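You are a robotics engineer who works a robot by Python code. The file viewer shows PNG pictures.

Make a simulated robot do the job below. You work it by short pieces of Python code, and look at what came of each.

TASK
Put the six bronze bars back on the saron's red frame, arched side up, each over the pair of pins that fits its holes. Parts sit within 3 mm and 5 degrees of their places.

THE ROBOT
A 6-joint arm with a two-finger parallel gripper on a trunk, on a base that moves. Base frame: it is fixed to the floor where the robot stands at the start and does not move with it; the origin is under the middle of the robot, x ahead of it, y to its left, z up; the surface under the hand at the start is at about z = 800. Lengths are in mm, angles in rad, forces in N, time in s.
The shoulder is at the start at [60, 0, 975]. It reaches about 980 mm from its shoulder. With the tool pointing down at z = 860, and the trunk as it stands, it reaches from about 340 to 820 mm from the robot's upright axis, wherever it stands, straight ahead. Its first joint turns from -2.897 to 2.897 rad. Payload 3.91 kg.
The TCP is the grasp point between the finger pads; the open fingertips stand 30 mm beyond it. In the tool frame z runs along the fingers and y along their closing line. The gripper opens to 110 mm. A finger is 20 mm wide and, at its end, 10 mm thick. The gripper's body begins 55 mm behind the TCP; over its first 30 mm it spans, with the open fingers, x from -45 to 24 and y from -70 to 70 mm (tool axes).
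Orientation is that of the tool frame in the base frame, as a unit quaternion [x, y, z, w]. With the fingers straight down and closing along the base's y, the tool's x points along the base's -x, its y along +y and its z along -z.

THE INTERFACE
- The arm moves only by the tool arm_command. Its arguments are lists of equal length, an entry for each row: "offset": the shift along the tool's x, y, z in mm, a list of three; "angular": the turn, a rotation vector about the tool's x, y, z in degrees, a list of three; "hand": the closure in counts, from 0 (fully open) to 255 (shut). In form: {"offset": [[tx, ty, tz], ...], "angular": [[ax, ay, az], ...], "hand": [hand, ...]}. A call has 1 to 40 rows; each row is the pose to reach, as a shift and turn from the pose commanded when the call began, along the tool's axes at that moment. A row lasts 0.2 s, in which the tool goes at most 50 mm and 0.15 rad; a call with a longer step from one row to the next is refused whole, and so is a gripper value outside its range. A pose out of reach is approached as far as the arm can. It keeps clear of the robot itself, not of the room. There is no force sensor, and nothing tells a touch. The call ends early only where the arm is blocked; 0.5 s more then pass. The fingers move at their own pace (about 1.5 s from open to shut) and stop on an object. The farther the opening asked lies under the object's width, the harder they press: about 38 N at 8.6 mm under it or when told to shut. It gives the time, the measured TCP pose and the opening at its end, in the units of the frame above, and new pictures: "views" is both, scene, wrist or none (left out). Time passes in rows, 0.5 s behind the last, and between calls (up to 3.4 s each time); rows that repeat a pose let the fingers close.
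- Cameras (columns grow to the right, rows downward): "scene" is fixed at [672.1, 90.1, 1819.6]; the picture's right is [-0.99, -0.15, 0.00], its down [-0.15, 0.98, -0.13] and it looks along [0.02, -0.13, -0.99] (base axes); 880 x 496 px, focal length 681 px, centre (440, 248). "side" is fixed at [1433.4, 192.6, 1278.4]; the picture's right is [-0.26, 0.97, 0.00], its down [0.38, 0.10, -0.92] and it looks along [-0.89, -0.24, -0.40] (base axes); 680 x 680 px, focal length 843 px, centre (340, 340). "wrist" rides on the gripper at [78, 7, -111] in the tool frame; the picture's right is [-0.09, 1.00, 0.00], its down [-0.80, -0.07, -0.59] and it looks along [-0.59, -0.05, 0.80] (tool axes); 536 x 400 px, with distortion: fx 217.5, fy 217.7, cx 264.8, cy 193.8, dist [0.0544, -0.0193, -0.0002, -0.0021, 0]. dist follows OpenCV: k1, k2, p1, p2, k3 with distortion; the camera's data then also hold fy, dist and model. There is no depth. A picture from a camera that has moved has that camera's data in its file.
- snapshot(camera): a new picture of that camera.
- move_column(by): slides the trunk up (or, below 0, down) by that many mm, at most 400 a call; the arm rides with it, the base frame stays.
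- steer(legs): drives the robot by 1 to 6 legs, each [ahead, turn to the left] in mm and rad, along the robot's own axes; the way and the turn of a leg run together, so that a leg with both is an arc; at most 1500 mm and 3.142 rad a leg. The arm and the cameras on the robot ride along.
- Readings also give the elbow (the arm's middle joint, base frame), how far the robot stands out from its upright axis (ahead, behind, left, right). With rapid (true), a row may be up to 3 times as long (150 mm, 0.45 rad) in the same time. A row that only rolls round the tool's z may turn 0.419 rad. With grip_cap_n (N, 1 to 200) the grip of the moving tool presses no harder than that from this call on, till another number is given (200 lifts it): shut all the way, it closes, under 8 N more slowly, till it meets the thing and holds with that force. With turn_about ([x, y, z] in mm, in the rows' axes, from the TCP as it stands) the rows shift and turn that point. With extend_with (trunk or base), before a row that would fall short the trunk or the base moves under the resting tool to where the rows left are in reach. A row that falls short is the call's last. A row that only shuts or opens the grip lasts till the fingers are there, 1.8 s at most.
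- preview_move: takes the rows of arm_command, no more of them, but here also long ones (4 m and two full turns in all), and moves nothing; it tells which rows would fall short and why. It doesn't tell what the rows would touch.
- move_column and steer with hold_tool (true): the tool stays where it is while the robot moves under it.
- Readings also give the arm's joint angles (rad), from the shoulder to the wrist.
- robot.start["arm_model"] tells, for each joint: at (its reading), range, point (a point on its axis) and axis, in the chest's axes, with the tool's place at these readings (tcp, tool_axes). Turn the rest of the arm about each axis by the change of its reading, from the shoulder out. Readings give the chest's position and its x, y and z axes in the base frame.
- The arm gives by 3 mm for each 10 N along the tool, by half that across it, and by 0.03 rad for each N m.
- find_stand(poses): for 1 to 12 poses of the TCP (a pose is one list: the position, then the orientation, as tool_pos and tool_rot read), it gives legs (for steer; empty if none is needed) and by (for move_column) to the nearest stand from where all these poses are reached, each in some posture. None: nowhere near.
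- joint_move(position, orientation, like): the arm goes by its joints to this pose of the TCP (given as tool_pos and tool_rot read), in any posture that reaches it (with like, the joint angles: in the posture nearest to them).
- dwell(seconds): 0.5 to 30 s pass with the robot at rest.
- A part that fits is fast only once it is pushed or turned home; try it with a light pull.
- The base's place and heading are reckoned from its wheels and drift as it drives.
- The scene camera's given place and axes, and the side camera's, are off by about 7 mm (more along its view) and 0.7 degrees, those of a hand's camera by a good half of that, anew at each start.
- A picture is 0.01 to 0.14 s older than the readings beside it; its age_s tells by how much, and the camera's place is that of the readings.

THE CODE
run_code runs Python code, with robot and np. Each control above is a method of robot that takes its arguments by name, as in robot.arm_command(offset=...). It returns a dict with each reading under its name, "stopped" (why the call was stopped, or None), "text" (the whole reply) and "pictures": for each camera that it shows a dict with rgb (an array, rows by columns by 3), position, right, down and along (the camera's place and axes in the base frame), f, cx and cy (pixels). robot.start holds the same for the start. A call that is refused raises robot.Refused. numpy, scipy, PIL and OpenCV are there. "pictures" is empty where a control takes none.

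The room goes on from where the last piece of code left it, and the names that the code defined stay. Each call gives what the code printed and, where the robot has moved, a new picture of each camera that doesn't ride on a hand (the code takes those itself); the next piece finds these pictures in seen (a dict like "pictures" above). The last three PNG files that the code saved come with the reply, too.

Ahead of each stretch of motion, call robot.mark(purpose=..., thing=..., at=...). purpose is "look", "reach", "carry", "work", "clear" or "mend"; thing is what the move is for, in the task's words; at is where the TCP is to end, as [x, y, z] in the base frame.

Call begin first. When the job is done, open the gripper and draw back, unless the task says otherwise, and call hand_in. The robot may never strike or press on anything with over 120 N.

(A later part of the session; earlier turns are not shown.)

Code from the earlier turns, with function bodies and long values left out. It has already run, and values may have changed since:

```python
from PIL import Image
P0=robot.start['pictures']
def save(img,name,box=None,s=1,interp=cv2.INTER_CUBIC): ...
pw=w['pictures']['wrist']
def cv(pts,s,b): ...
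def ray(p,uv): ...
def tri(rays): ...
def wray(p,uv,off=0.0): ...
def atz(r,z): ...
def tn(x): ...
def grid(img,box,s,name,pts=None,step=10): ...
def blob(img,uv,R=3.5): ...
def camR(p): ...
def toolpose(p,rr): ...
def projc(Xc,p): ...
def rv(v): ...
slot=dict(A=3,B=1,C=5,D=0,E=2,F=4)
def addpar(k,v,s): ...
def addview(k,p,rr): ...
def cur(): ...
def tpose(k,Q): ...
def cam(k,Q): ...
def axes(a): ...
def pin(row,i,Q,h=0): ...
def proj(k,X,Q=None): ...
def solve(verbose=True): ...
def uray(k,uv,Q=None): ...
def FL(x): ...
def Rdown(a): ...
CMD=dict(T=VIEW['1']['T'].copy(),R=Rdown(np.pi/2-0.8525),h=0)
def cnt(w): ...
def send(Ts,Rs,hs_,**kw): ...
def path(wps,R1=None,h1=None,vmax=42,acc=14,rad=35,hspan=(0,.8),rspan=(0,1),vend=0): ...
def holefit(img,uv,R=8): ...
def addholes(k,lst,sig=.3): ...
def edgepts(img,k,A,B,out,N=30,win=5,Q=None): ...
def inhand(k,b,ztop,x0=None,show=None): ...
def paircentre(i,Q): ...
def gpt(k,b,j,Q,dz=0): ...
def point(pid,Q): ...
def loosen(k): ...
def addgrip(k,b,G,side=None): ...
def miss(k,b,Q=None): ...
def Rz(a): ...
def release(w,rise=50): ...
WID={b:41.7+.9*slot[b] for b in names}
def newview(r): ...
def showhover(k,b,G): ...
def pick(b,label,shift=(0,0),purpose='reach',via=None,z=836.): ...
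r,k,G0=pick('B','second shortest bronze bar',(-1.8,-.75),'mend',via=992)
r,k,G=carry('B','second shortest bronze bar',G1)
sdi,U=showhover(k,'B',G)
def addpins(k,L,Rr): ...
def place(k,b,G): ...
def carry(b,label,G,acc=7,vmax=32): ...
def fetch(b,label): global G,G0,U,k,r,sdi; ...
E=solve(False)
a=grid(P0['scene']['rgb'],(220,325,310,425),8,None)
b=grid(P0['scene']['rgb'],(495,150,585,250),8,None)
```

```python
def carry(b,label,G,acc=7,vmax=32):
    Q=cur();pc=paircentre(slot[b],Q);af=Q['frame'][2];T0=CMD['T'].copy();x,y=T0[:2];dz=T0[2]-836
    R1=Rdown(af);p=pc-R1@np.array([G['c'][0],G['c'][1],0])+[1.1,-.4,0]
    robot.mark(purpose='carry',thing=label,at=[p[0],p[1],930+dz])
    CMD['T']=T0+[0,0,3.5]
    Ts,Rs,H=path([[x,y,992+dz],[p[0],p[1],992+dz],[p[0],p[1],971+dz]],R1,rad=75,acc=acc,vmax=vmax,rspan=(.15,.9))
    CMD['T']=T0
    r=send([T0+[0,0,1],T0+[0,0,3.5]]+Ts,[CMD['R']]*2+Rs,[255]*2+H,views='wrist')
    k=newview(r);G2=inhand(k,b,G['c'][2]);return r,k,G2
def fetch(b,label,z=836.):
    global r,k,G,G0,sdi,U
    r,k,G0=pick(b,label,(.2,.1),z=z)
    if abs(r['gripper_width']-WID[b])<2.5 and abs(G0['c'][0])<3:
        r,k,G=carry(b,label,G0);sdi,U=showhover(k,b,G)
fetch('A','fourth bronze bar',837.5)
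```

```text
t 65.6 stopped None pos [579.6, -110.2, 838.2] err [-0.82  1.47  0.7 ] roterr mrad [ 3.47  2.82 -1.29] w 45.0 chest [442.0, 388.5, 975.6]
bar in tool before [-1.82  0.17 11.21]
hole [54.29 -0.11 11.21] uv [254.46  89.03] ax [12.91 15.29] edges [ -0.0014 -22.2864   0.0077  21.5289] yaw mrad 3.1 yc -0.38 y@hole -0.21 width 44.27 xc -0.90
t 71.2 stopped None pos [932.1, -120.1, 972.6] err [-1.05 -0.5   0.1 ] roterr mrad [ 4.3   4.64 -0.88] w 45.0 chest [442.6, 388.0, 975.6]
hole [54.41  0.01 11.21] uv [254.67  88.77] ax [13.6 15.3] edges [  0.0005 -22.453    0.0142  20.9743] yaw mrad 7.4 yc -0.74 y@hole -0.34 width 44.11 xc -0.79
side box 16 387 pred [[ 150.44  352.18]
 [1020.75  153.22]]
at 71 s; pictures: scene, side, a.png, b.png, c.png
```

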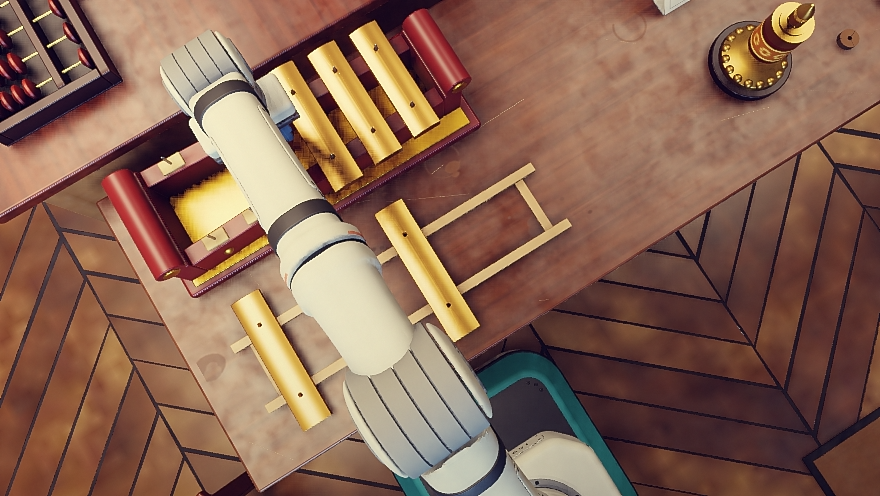

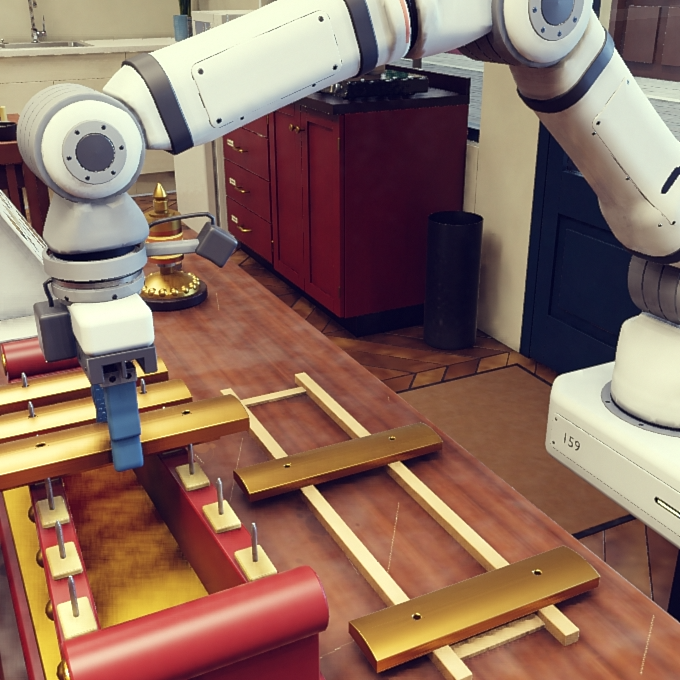

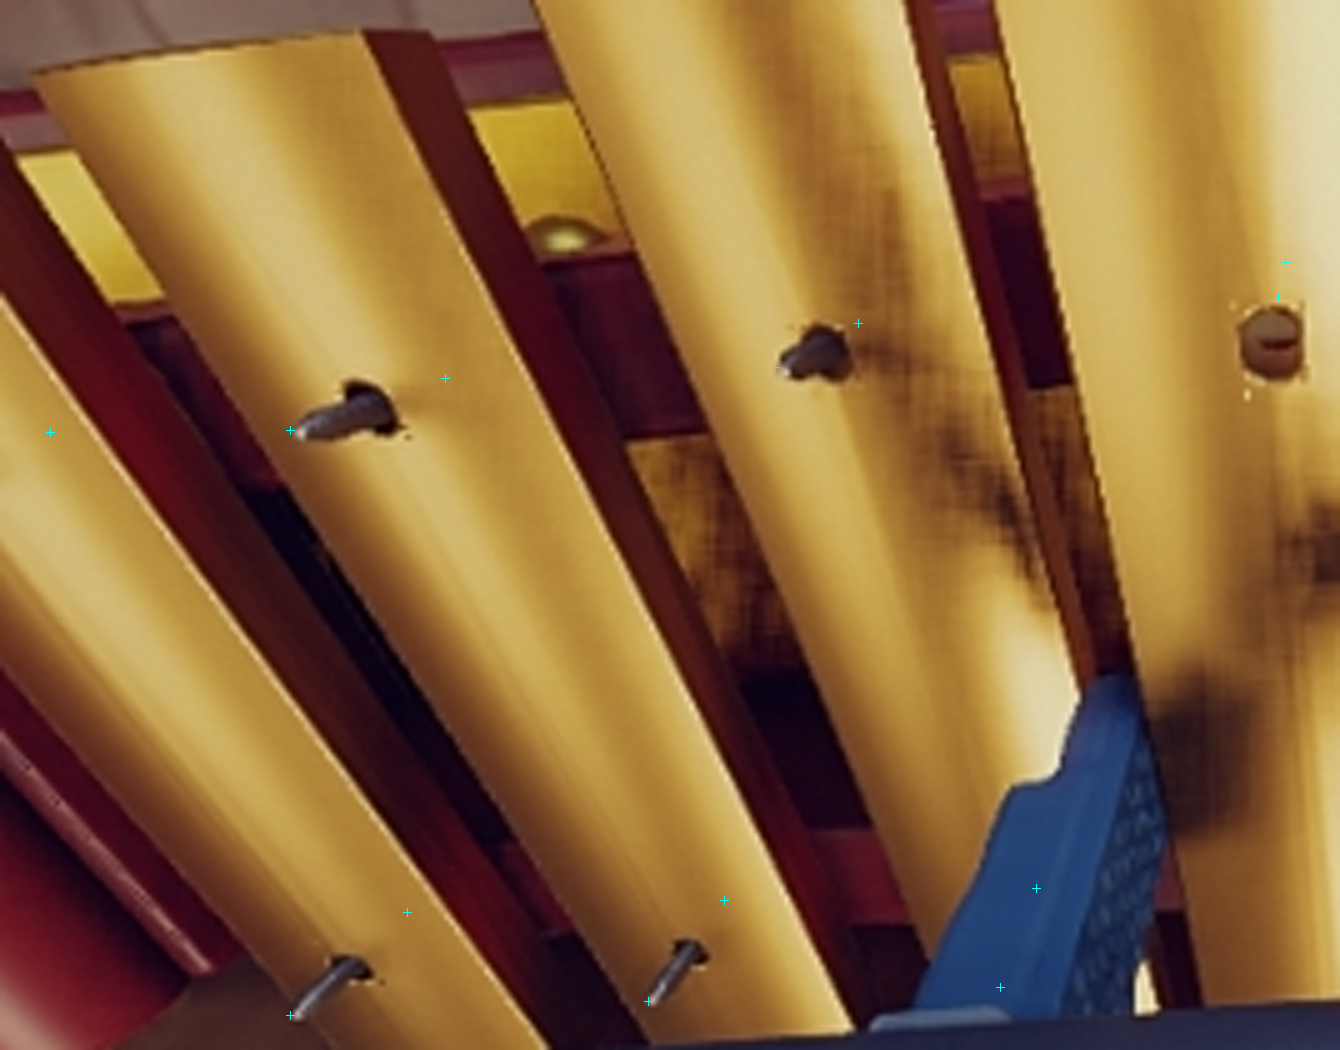

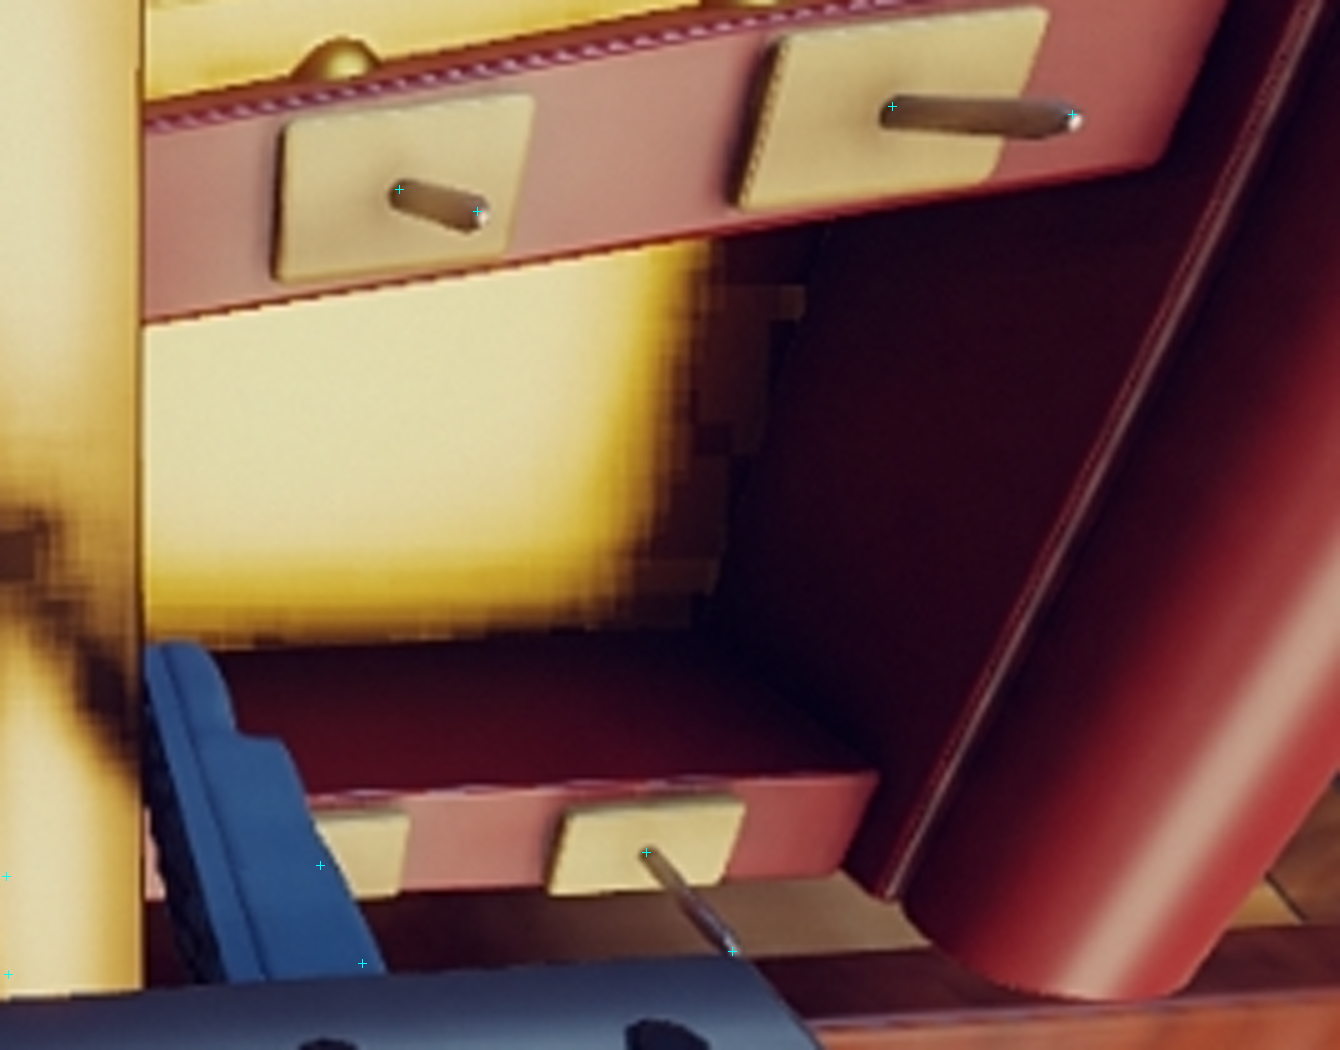

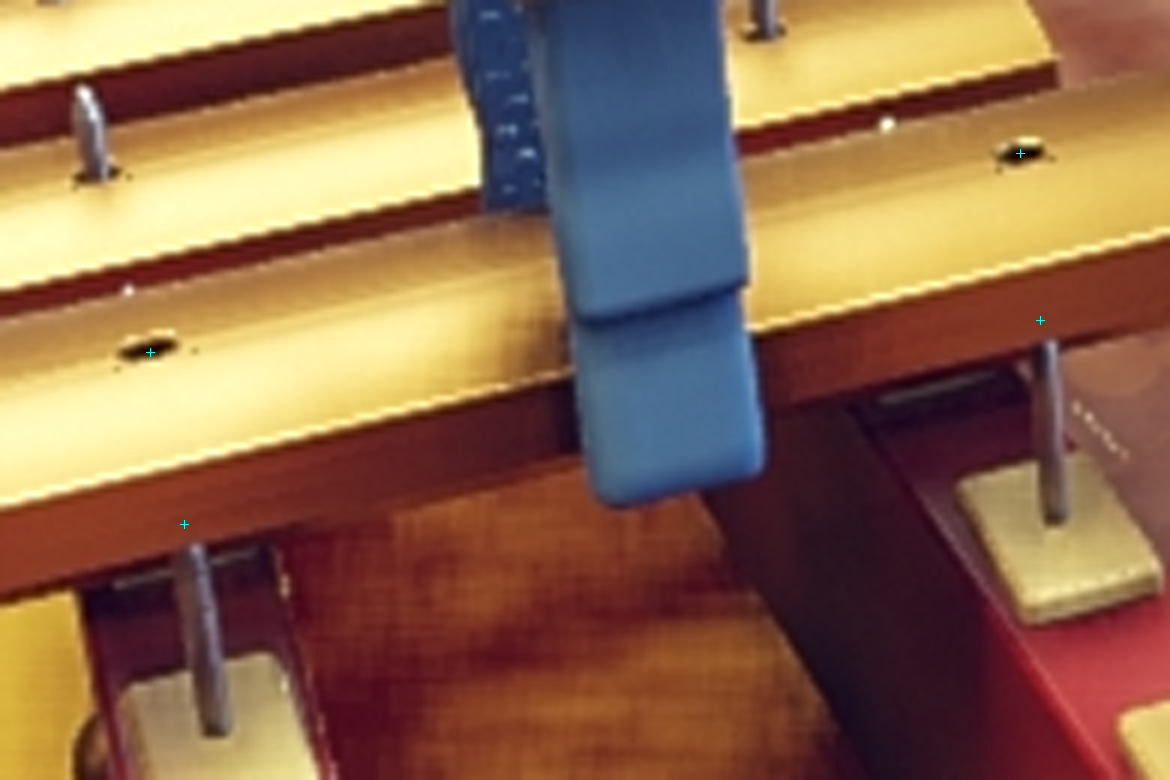

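```python
addpins(k,[('pt',1,1,(299,433)),('pt',1,2,(785,371)),('pt',0,0,(295,1018)),('pt',0,1,(651,1003))],[('pb',1,4,(402,194)),('pt',1,4,(482,215)),('pb',1,5,(895,112)),('pt',1,5,(1075,121)),('pb',0,5,(649,855))])
G['yaw']=.0015;G['c'][1]=-.3
addgrip(k,'A',G,cv([(148,349),(1020,152)],6,(16,387)))
E=solve(False);print(cur()['frame'],cur()['v'+k],cur()['g'+k],np.abs(E[-12:]).max())
place(k,'A',G)
```

```text
[ 908.48 -141.19    0.72  906.17   30.62   64.02   93.9     5.51] [-0.63 -0.08  0.22  0.    0.    0.  ] [-0.97 -0.19 11.28  0.    0.  ] 0.5937446332818155
far t,n,z [-0.93  0.28 39.36] near [-0.51  0.28 39.85] yaw mrad -3.8
corr [  0.35   0.69 -39.61]
t 73.4 stopped None pos [932.1, -119.3, 932.8] err [-1.4  -0.39  0.51] roterr mrad [ 4.29  4.65 -4.72] w 45.0 chest [442.8, 387.8, 975.6]
hole [54.09 -0.17 11.21] uv [254.48  89.45] ax [13.37 16.94] edges [ -0.0017 -22.3452   0.0137  21.0046] yaw mrad 6.0 yc -0.67 y@hole -0.35 width 44.12 xc -1.13
ok True
t 76.2 stopped None pos [932.8, -120.3, 983.0] err [-0.7  -1.39  0.71] roterr mrad [ 1.64  3.65 -2.89] w 52.5 chest [442.2, 388.3, 975.6]
at 76 s; pictures: scene, side, b.png, a.png
```

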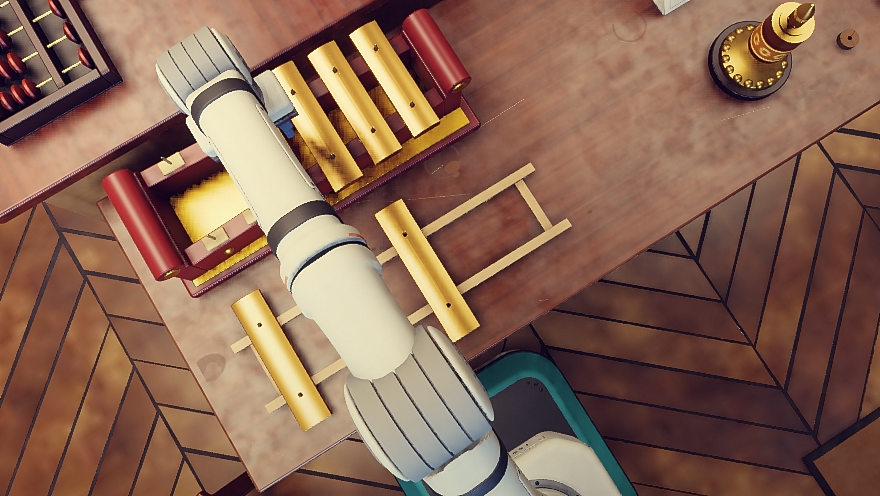

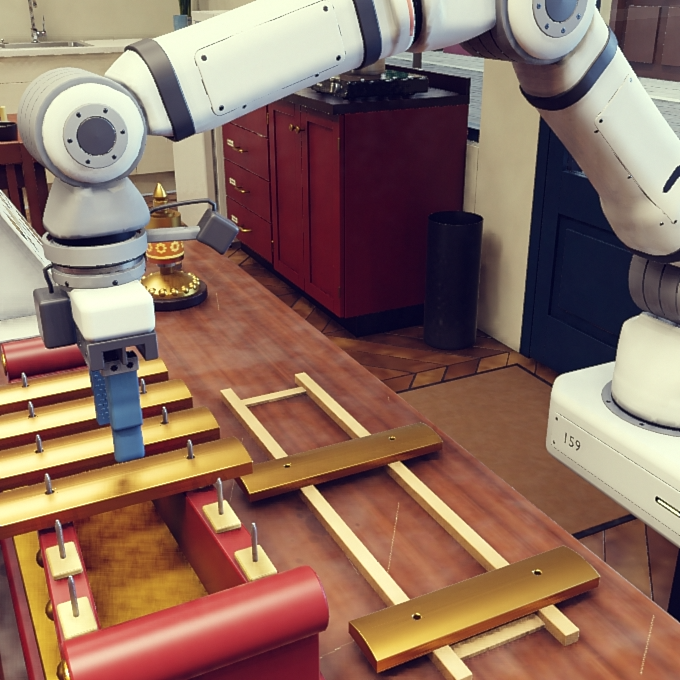

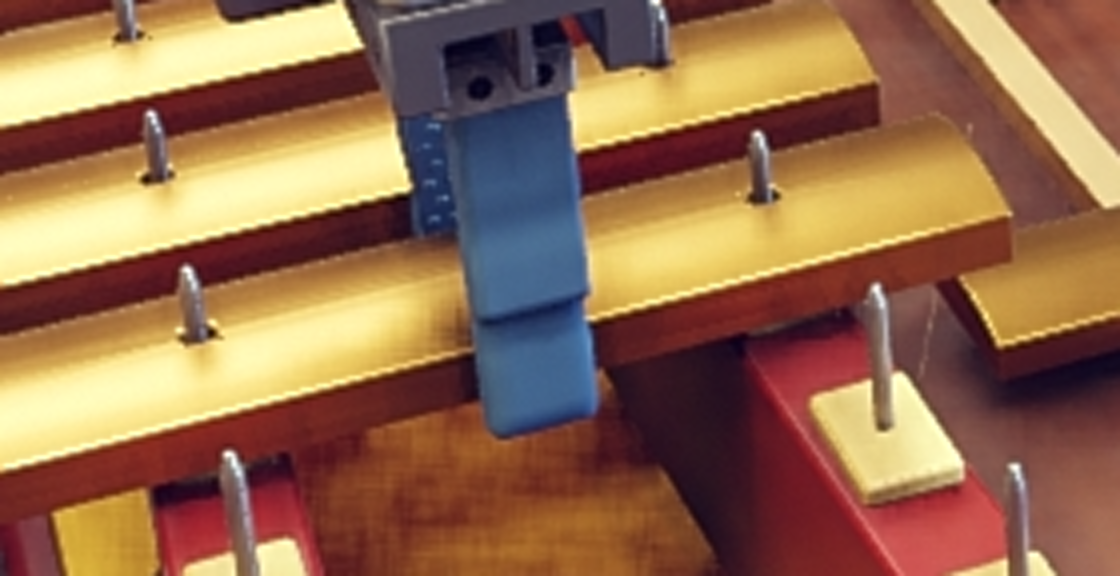

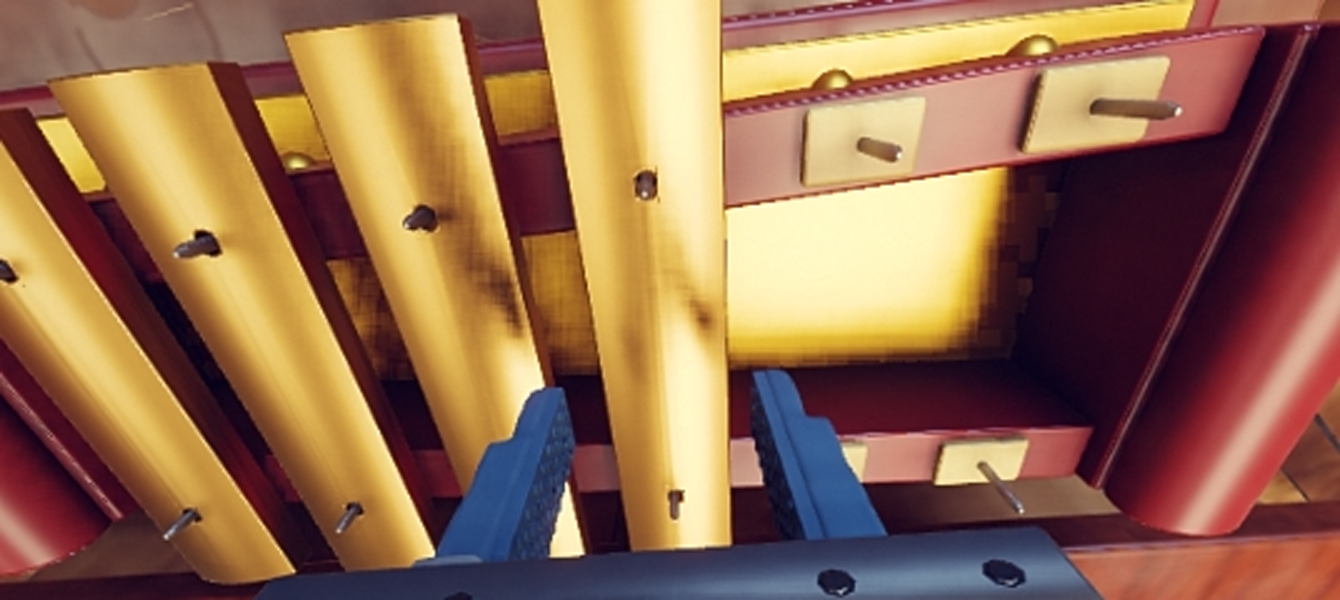

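```python
fetch('F','second longest bronze bar',837.5)
```

```text
t 80.7 stopped None pos [888.9, 157.7, 836.3] err [ 0.12 -1.01 -1.2 ] roterr mrad [-2.82  3.47 -1.  ] w 45.9 chest [442.1, 388.5, 975.6]
bar in tool before [ 0.43  0.29 11.19]
hole [57.97 -0.14 11.19] uv [253.62  81.05] ax [13.44 15.74] edges [  0.0025 -23.1197   0.0065  22.0471] yaw mrad 4.5 yc -0.54 y@hole -0.28 width 45.36 xc -0.00
t 85.7 stopped None pos [982.7, -78.0, 972.8] err [ 0.57 -0.13  0.3 ] roterr mrad [-2.82  3.47 -1.19] w 45.9 chest [442.8, 387.9, 975.6]
hole [57.8   0.03 11.19] uv [254.    81.39] ax [14.02 16.73] edges [  0.0016 -23.0329   0.0129  21.6311] yaw mrad 7.3 yc -0.70 y@hole -0.28 width 45.23 xc -0.17
side box 26 423 pred [[ 150.46  399.74]
 [1137.32  154.93]]
at 86 s; pictures: scene, side, a.png, b.png, c.png
```

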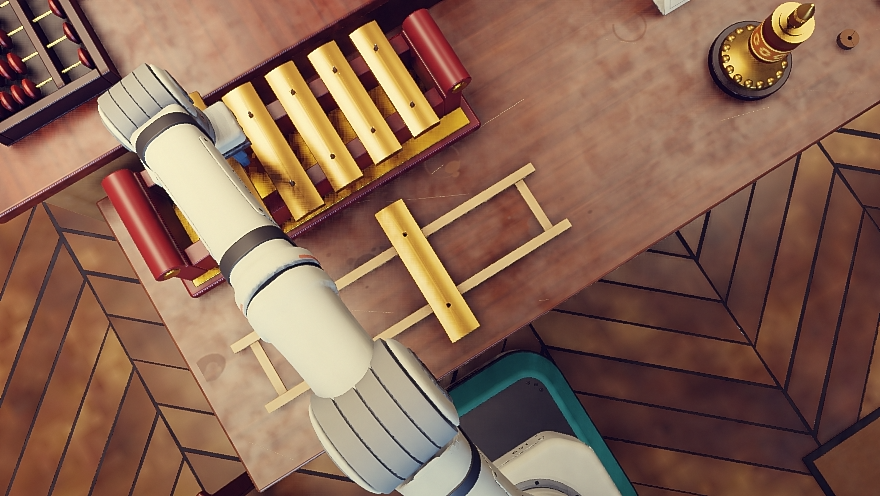

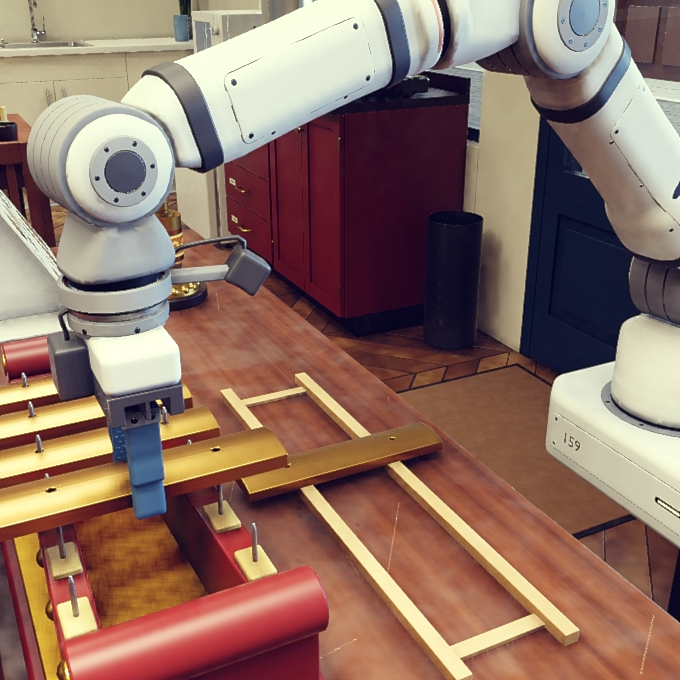

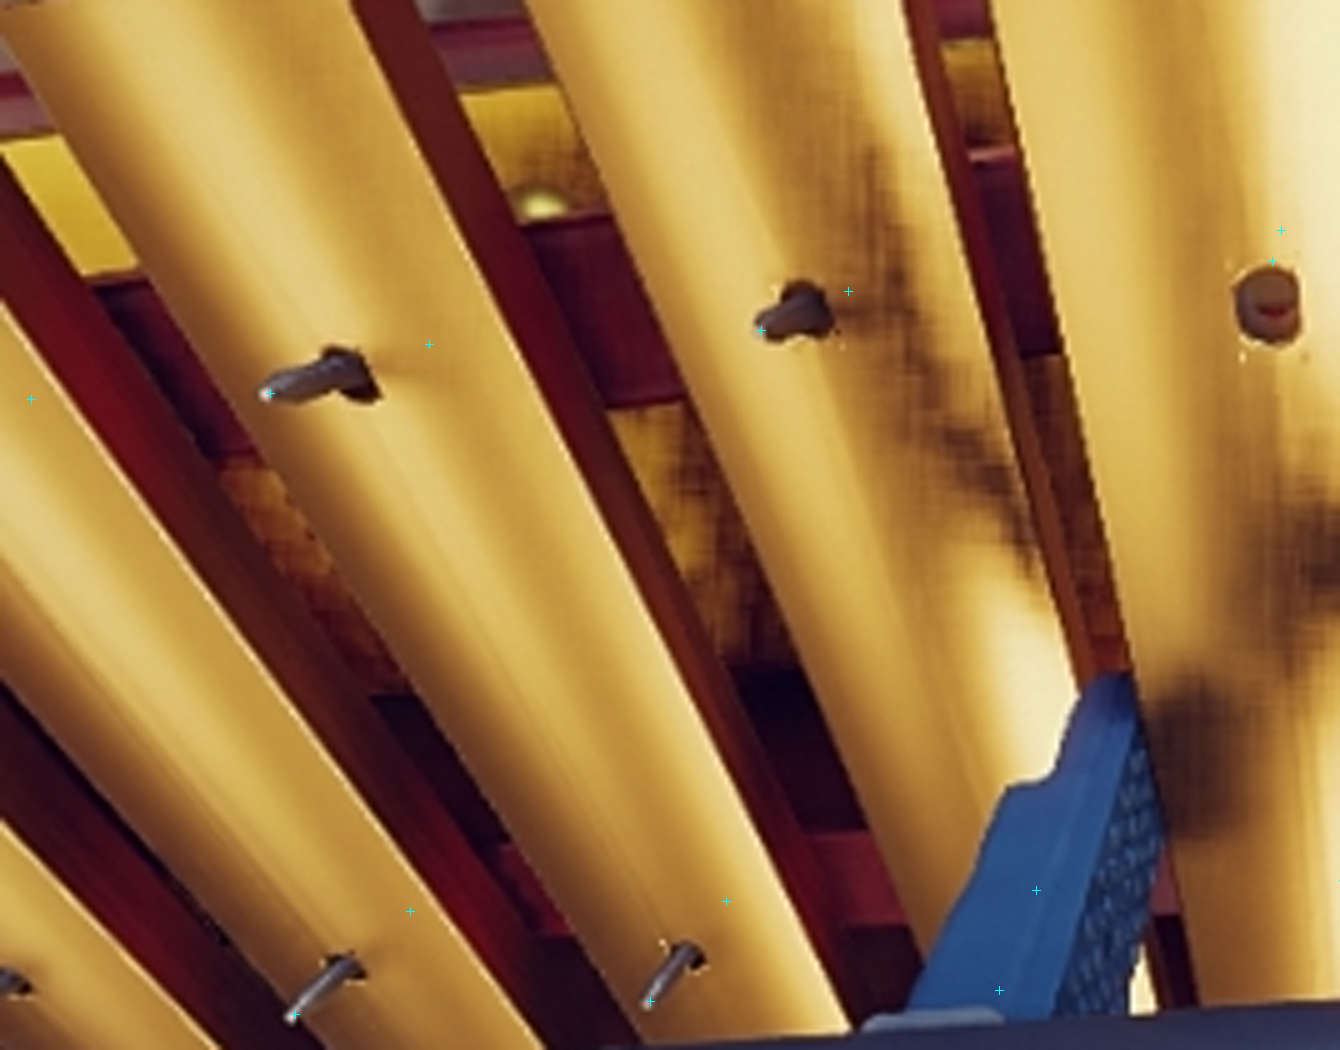

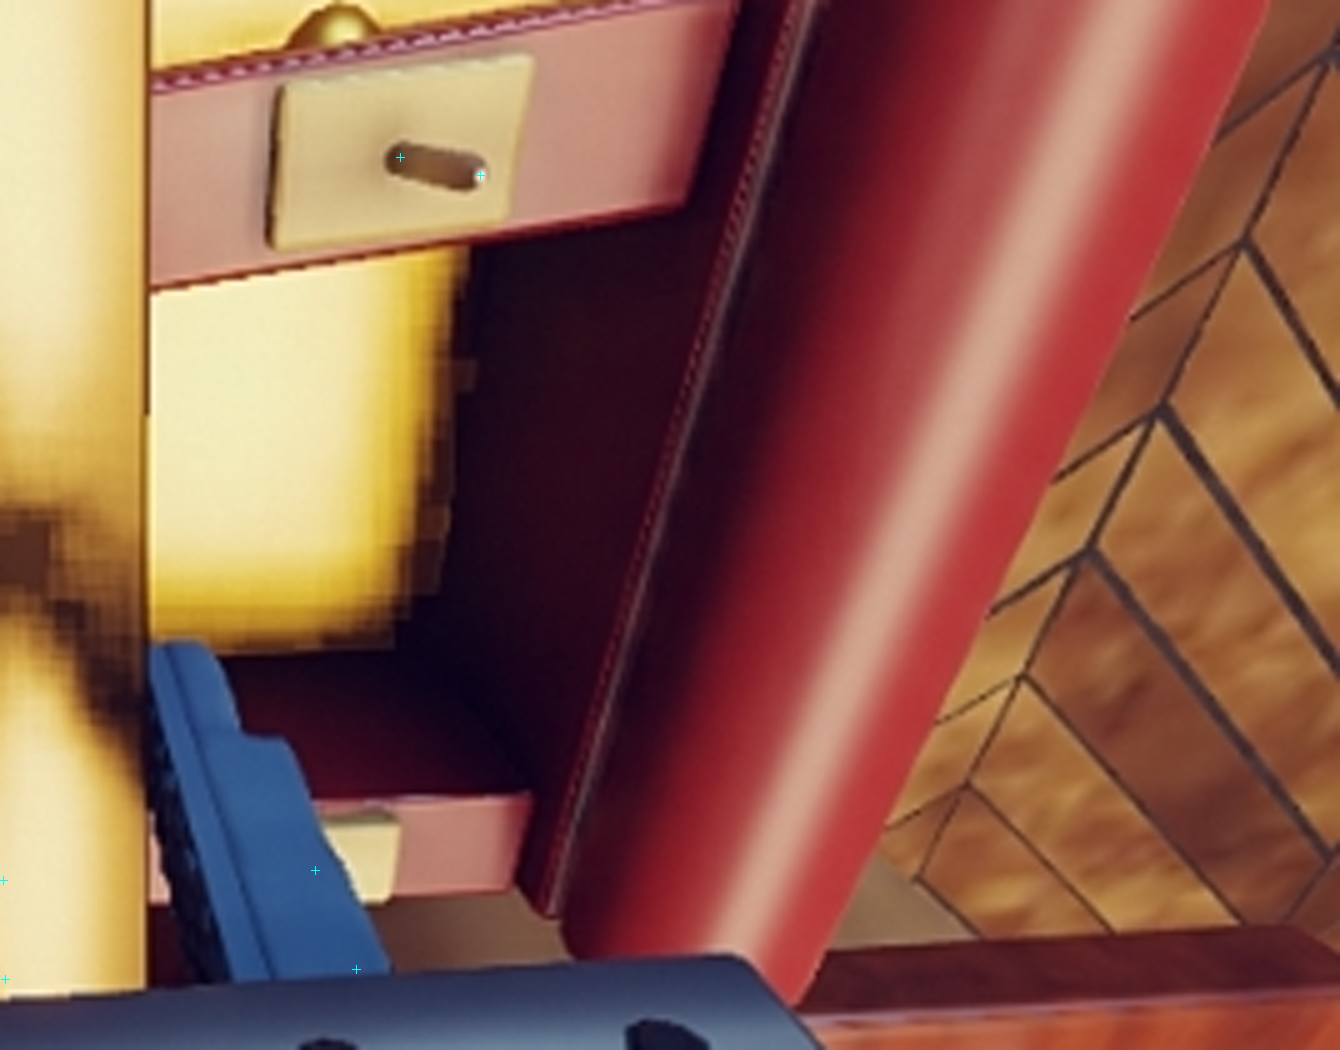

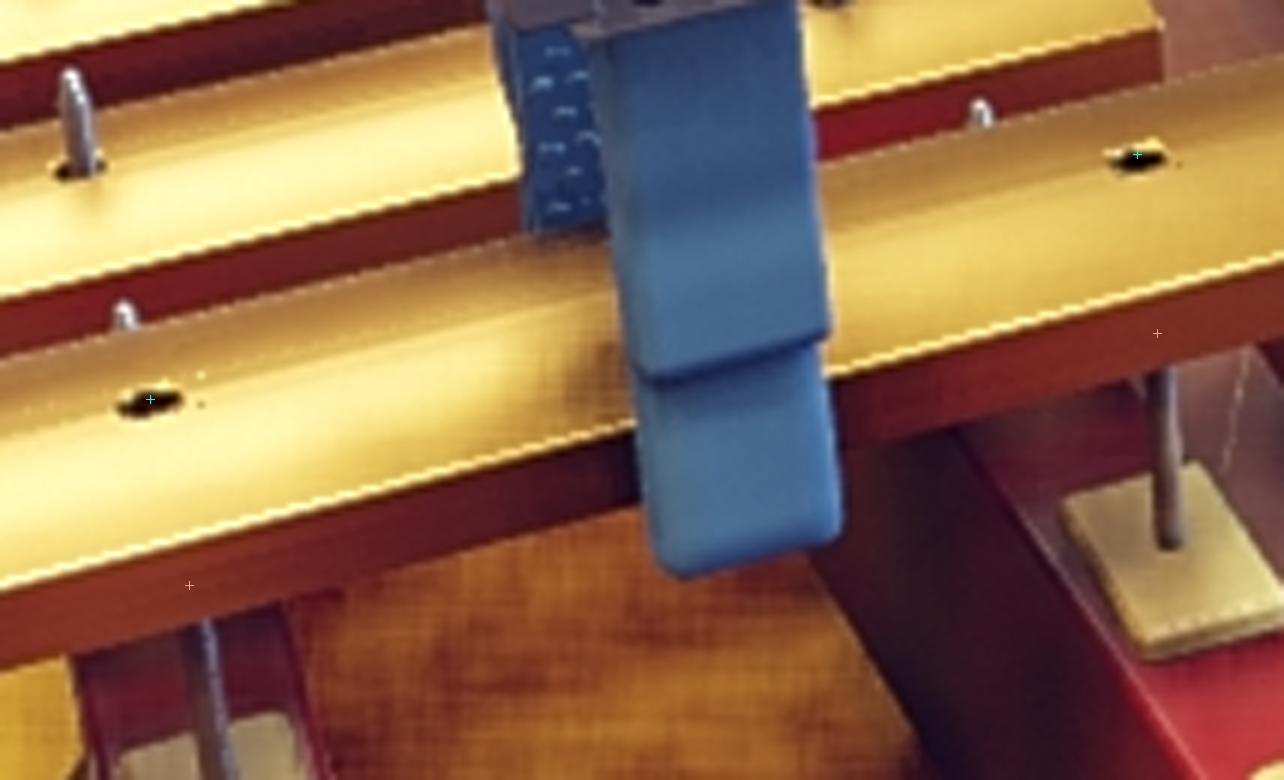

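```python
addpins(k,[('pt',1,2,(265,394)),('pt',1,3,(760,329)),('pt',0,1,(290,1020)),('pt',0,2,(647,1005))],[('pb',1,5,(398,158)),('pt',1,5,(480,176))])
G['yaw']=.002;G['c'][1]=-.3
addgrip(k,'F',G,cv([(150,400),(1137,157)],6,(26,423)))
E=solve(False);print(cur()['frame'],cur()['v'+k],cur()['g'+k],np.abs(E[-9:]).max())
kF=k
place(k,'F',G)
Q=cur();tt,nn=axes(Q['frame'][2]);fc=np.array([*Q['frame'][:2],0])
for u,z in [((530,793),903),((692,205),903),((555,912),925),((790,10),925),((562,925),925)]:
    print(z,FL(atz(uray(kF,cv(u,5,(268,20))),z)))
# tangent rays to the roll: outer silhouette
for u in [(1268,10),(800,1000)]:
    o,d=uray(kF,cv(u,5,(268,20)));print([FL(atz((o,d),z)) for z in (915,925,935)])
print(FL(pin(1,5,Q)))
```

```text
[ 908.47 -141.21    0.72  906.1    30.63   64.01   93.9     5.51] [ 0.15  0.02 -0.21  0.   -0.    0.  ] [-0.19 -0.15 10.83  0.    0.  ] 0.6507241102399632
far t,n,z [ 0.72  0.93 41.16] near [ 0.81  0.93 41.31] yaw mrad -0.7
corr [ -1.19   0.19 -41.24]
t 88.0 stopped None pos [979.5, -78.6, 930.7] err [-1.44 -0.93  0.04] roterr mrad [-2.    5.29 -1.9 ] w 45.9 chest [442.8, 387.8, 975.6]
hole [57.65 -0.12 11.19] uv [253.8   81.68] ax [13.18 18.82] edges [ -0.0007 -22.8765   0.0128  21.5741] yaw mrad 6.0 yc -0.65 y@hole -0.30 width 45.13 xc -0.32
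ok True
t 90.6 stopped None pos [979.9, -79.4, 981.2] err [-1.04 -1.73  0.54] roterr mrad [-2.    5.29 -1.9 ] w 53.4 chest [442.2, 388.4, 975.6]
903 [201.2   47.37 903.  ]
903 [203.04 -50.76 903.  ]
925 [199.6   59.79 925.  ]
925 [196.73 -72.24 925.  ]
925 [201.56  63.08 925.  ]
[array([261.07, -67.35, 915.  ]), array([252.  , -67.85, 925.  ]), array([242.92, -68.34, 935.  ])]
[array([260.47,  96.11, 915.  ]), array([251.43,  86.15, 925.  ]), array([242.38,  76.18, 935.  ])]
[160.02 -60.72 906.1 ]
at 91 s; pictures: scene, side, b.png, a.png
```

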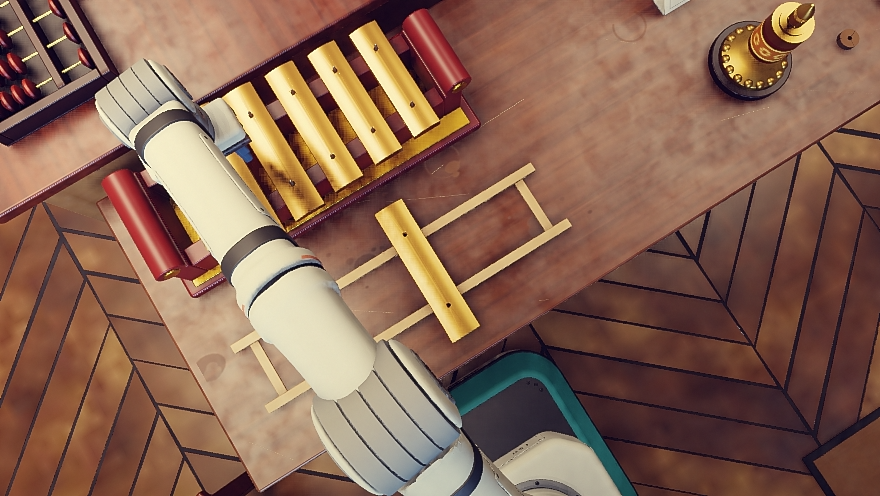

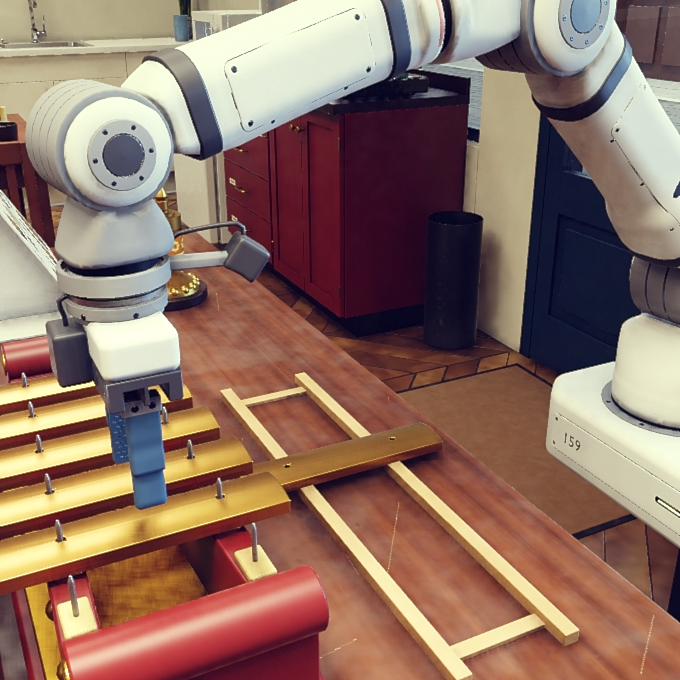

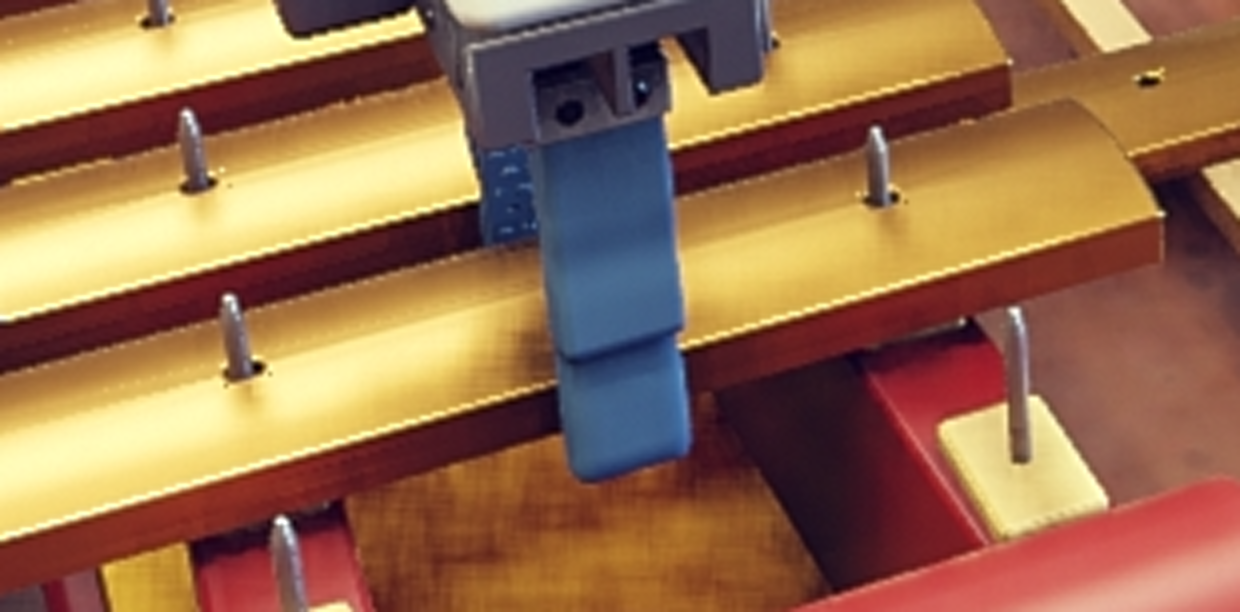

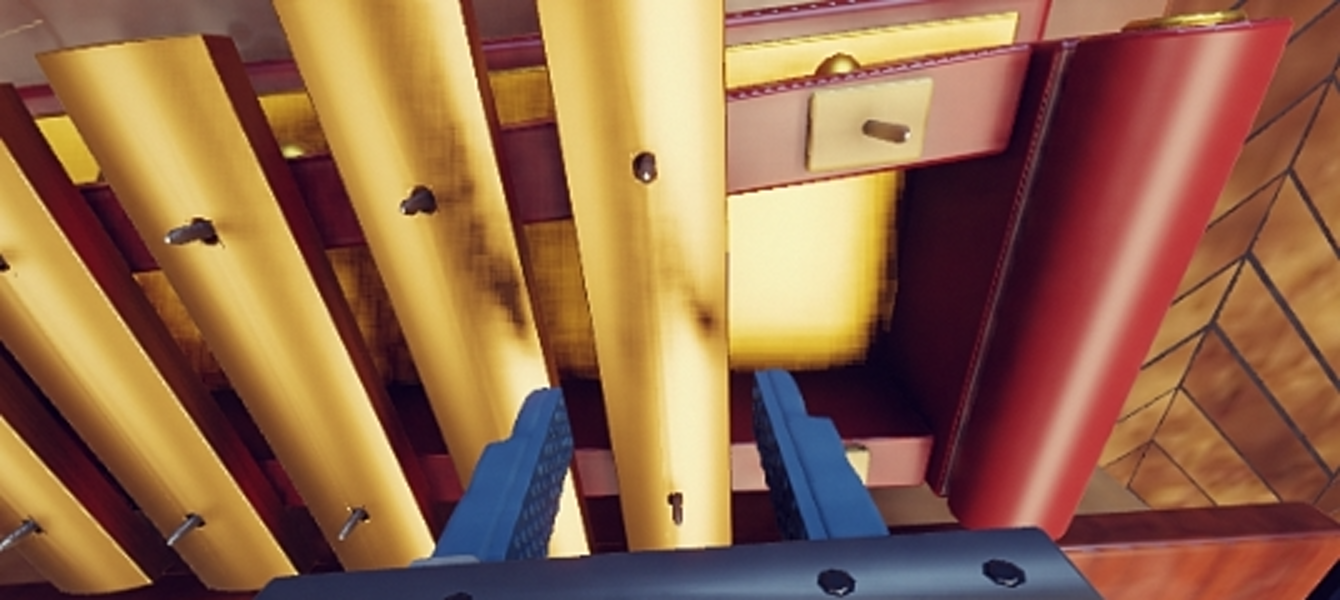

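```python
WID['C']=46.8
fetch('C','longest bronze bar',836.5)
```

```text
t 94.9 stopped None pos [703.0, -4.0, 836.1] err [-0.81 -0.44 -0.4 ] roterr mrad [-3.47 -2.82  1.04] w 46.7 chest [442.1, 388.3, 975.6]
bar in tool before [ 0.52  0.87 10.97]
hole [60.64 -0.04 10.97] uv [253.2   75.02] ax [13.48 17.03] edges [ -0.0001 -23.397    0.0026  22.8568] yaw mrad 1.2 yc -0.27 y@hole -0.19 width 46.39 xc -0.09
t 100.1 stopped None pos [1029.4, -37.3, 971.2] err [-0.55 -1.54 -0.3 ] roterr mrad [ 0.    0.   -1.19] w 46.7 chest [442.8, 387.9, 975.6]
hole [60.74 -0.   10.97] uv [253.26  74.76] ax [13.96 17.19] edges [ -0.0002 -23.3573   0.0089  22.398 ] yaw mrad 4.4 yc -0.48 y@hole -0.22 width 46.21 xc 0.02
side box 38 468 pred [[ 152.21  455.06]
 [1270.85  150.16]]
at 100 s; pictures: scene, side, a.png, b.png, c.png
```

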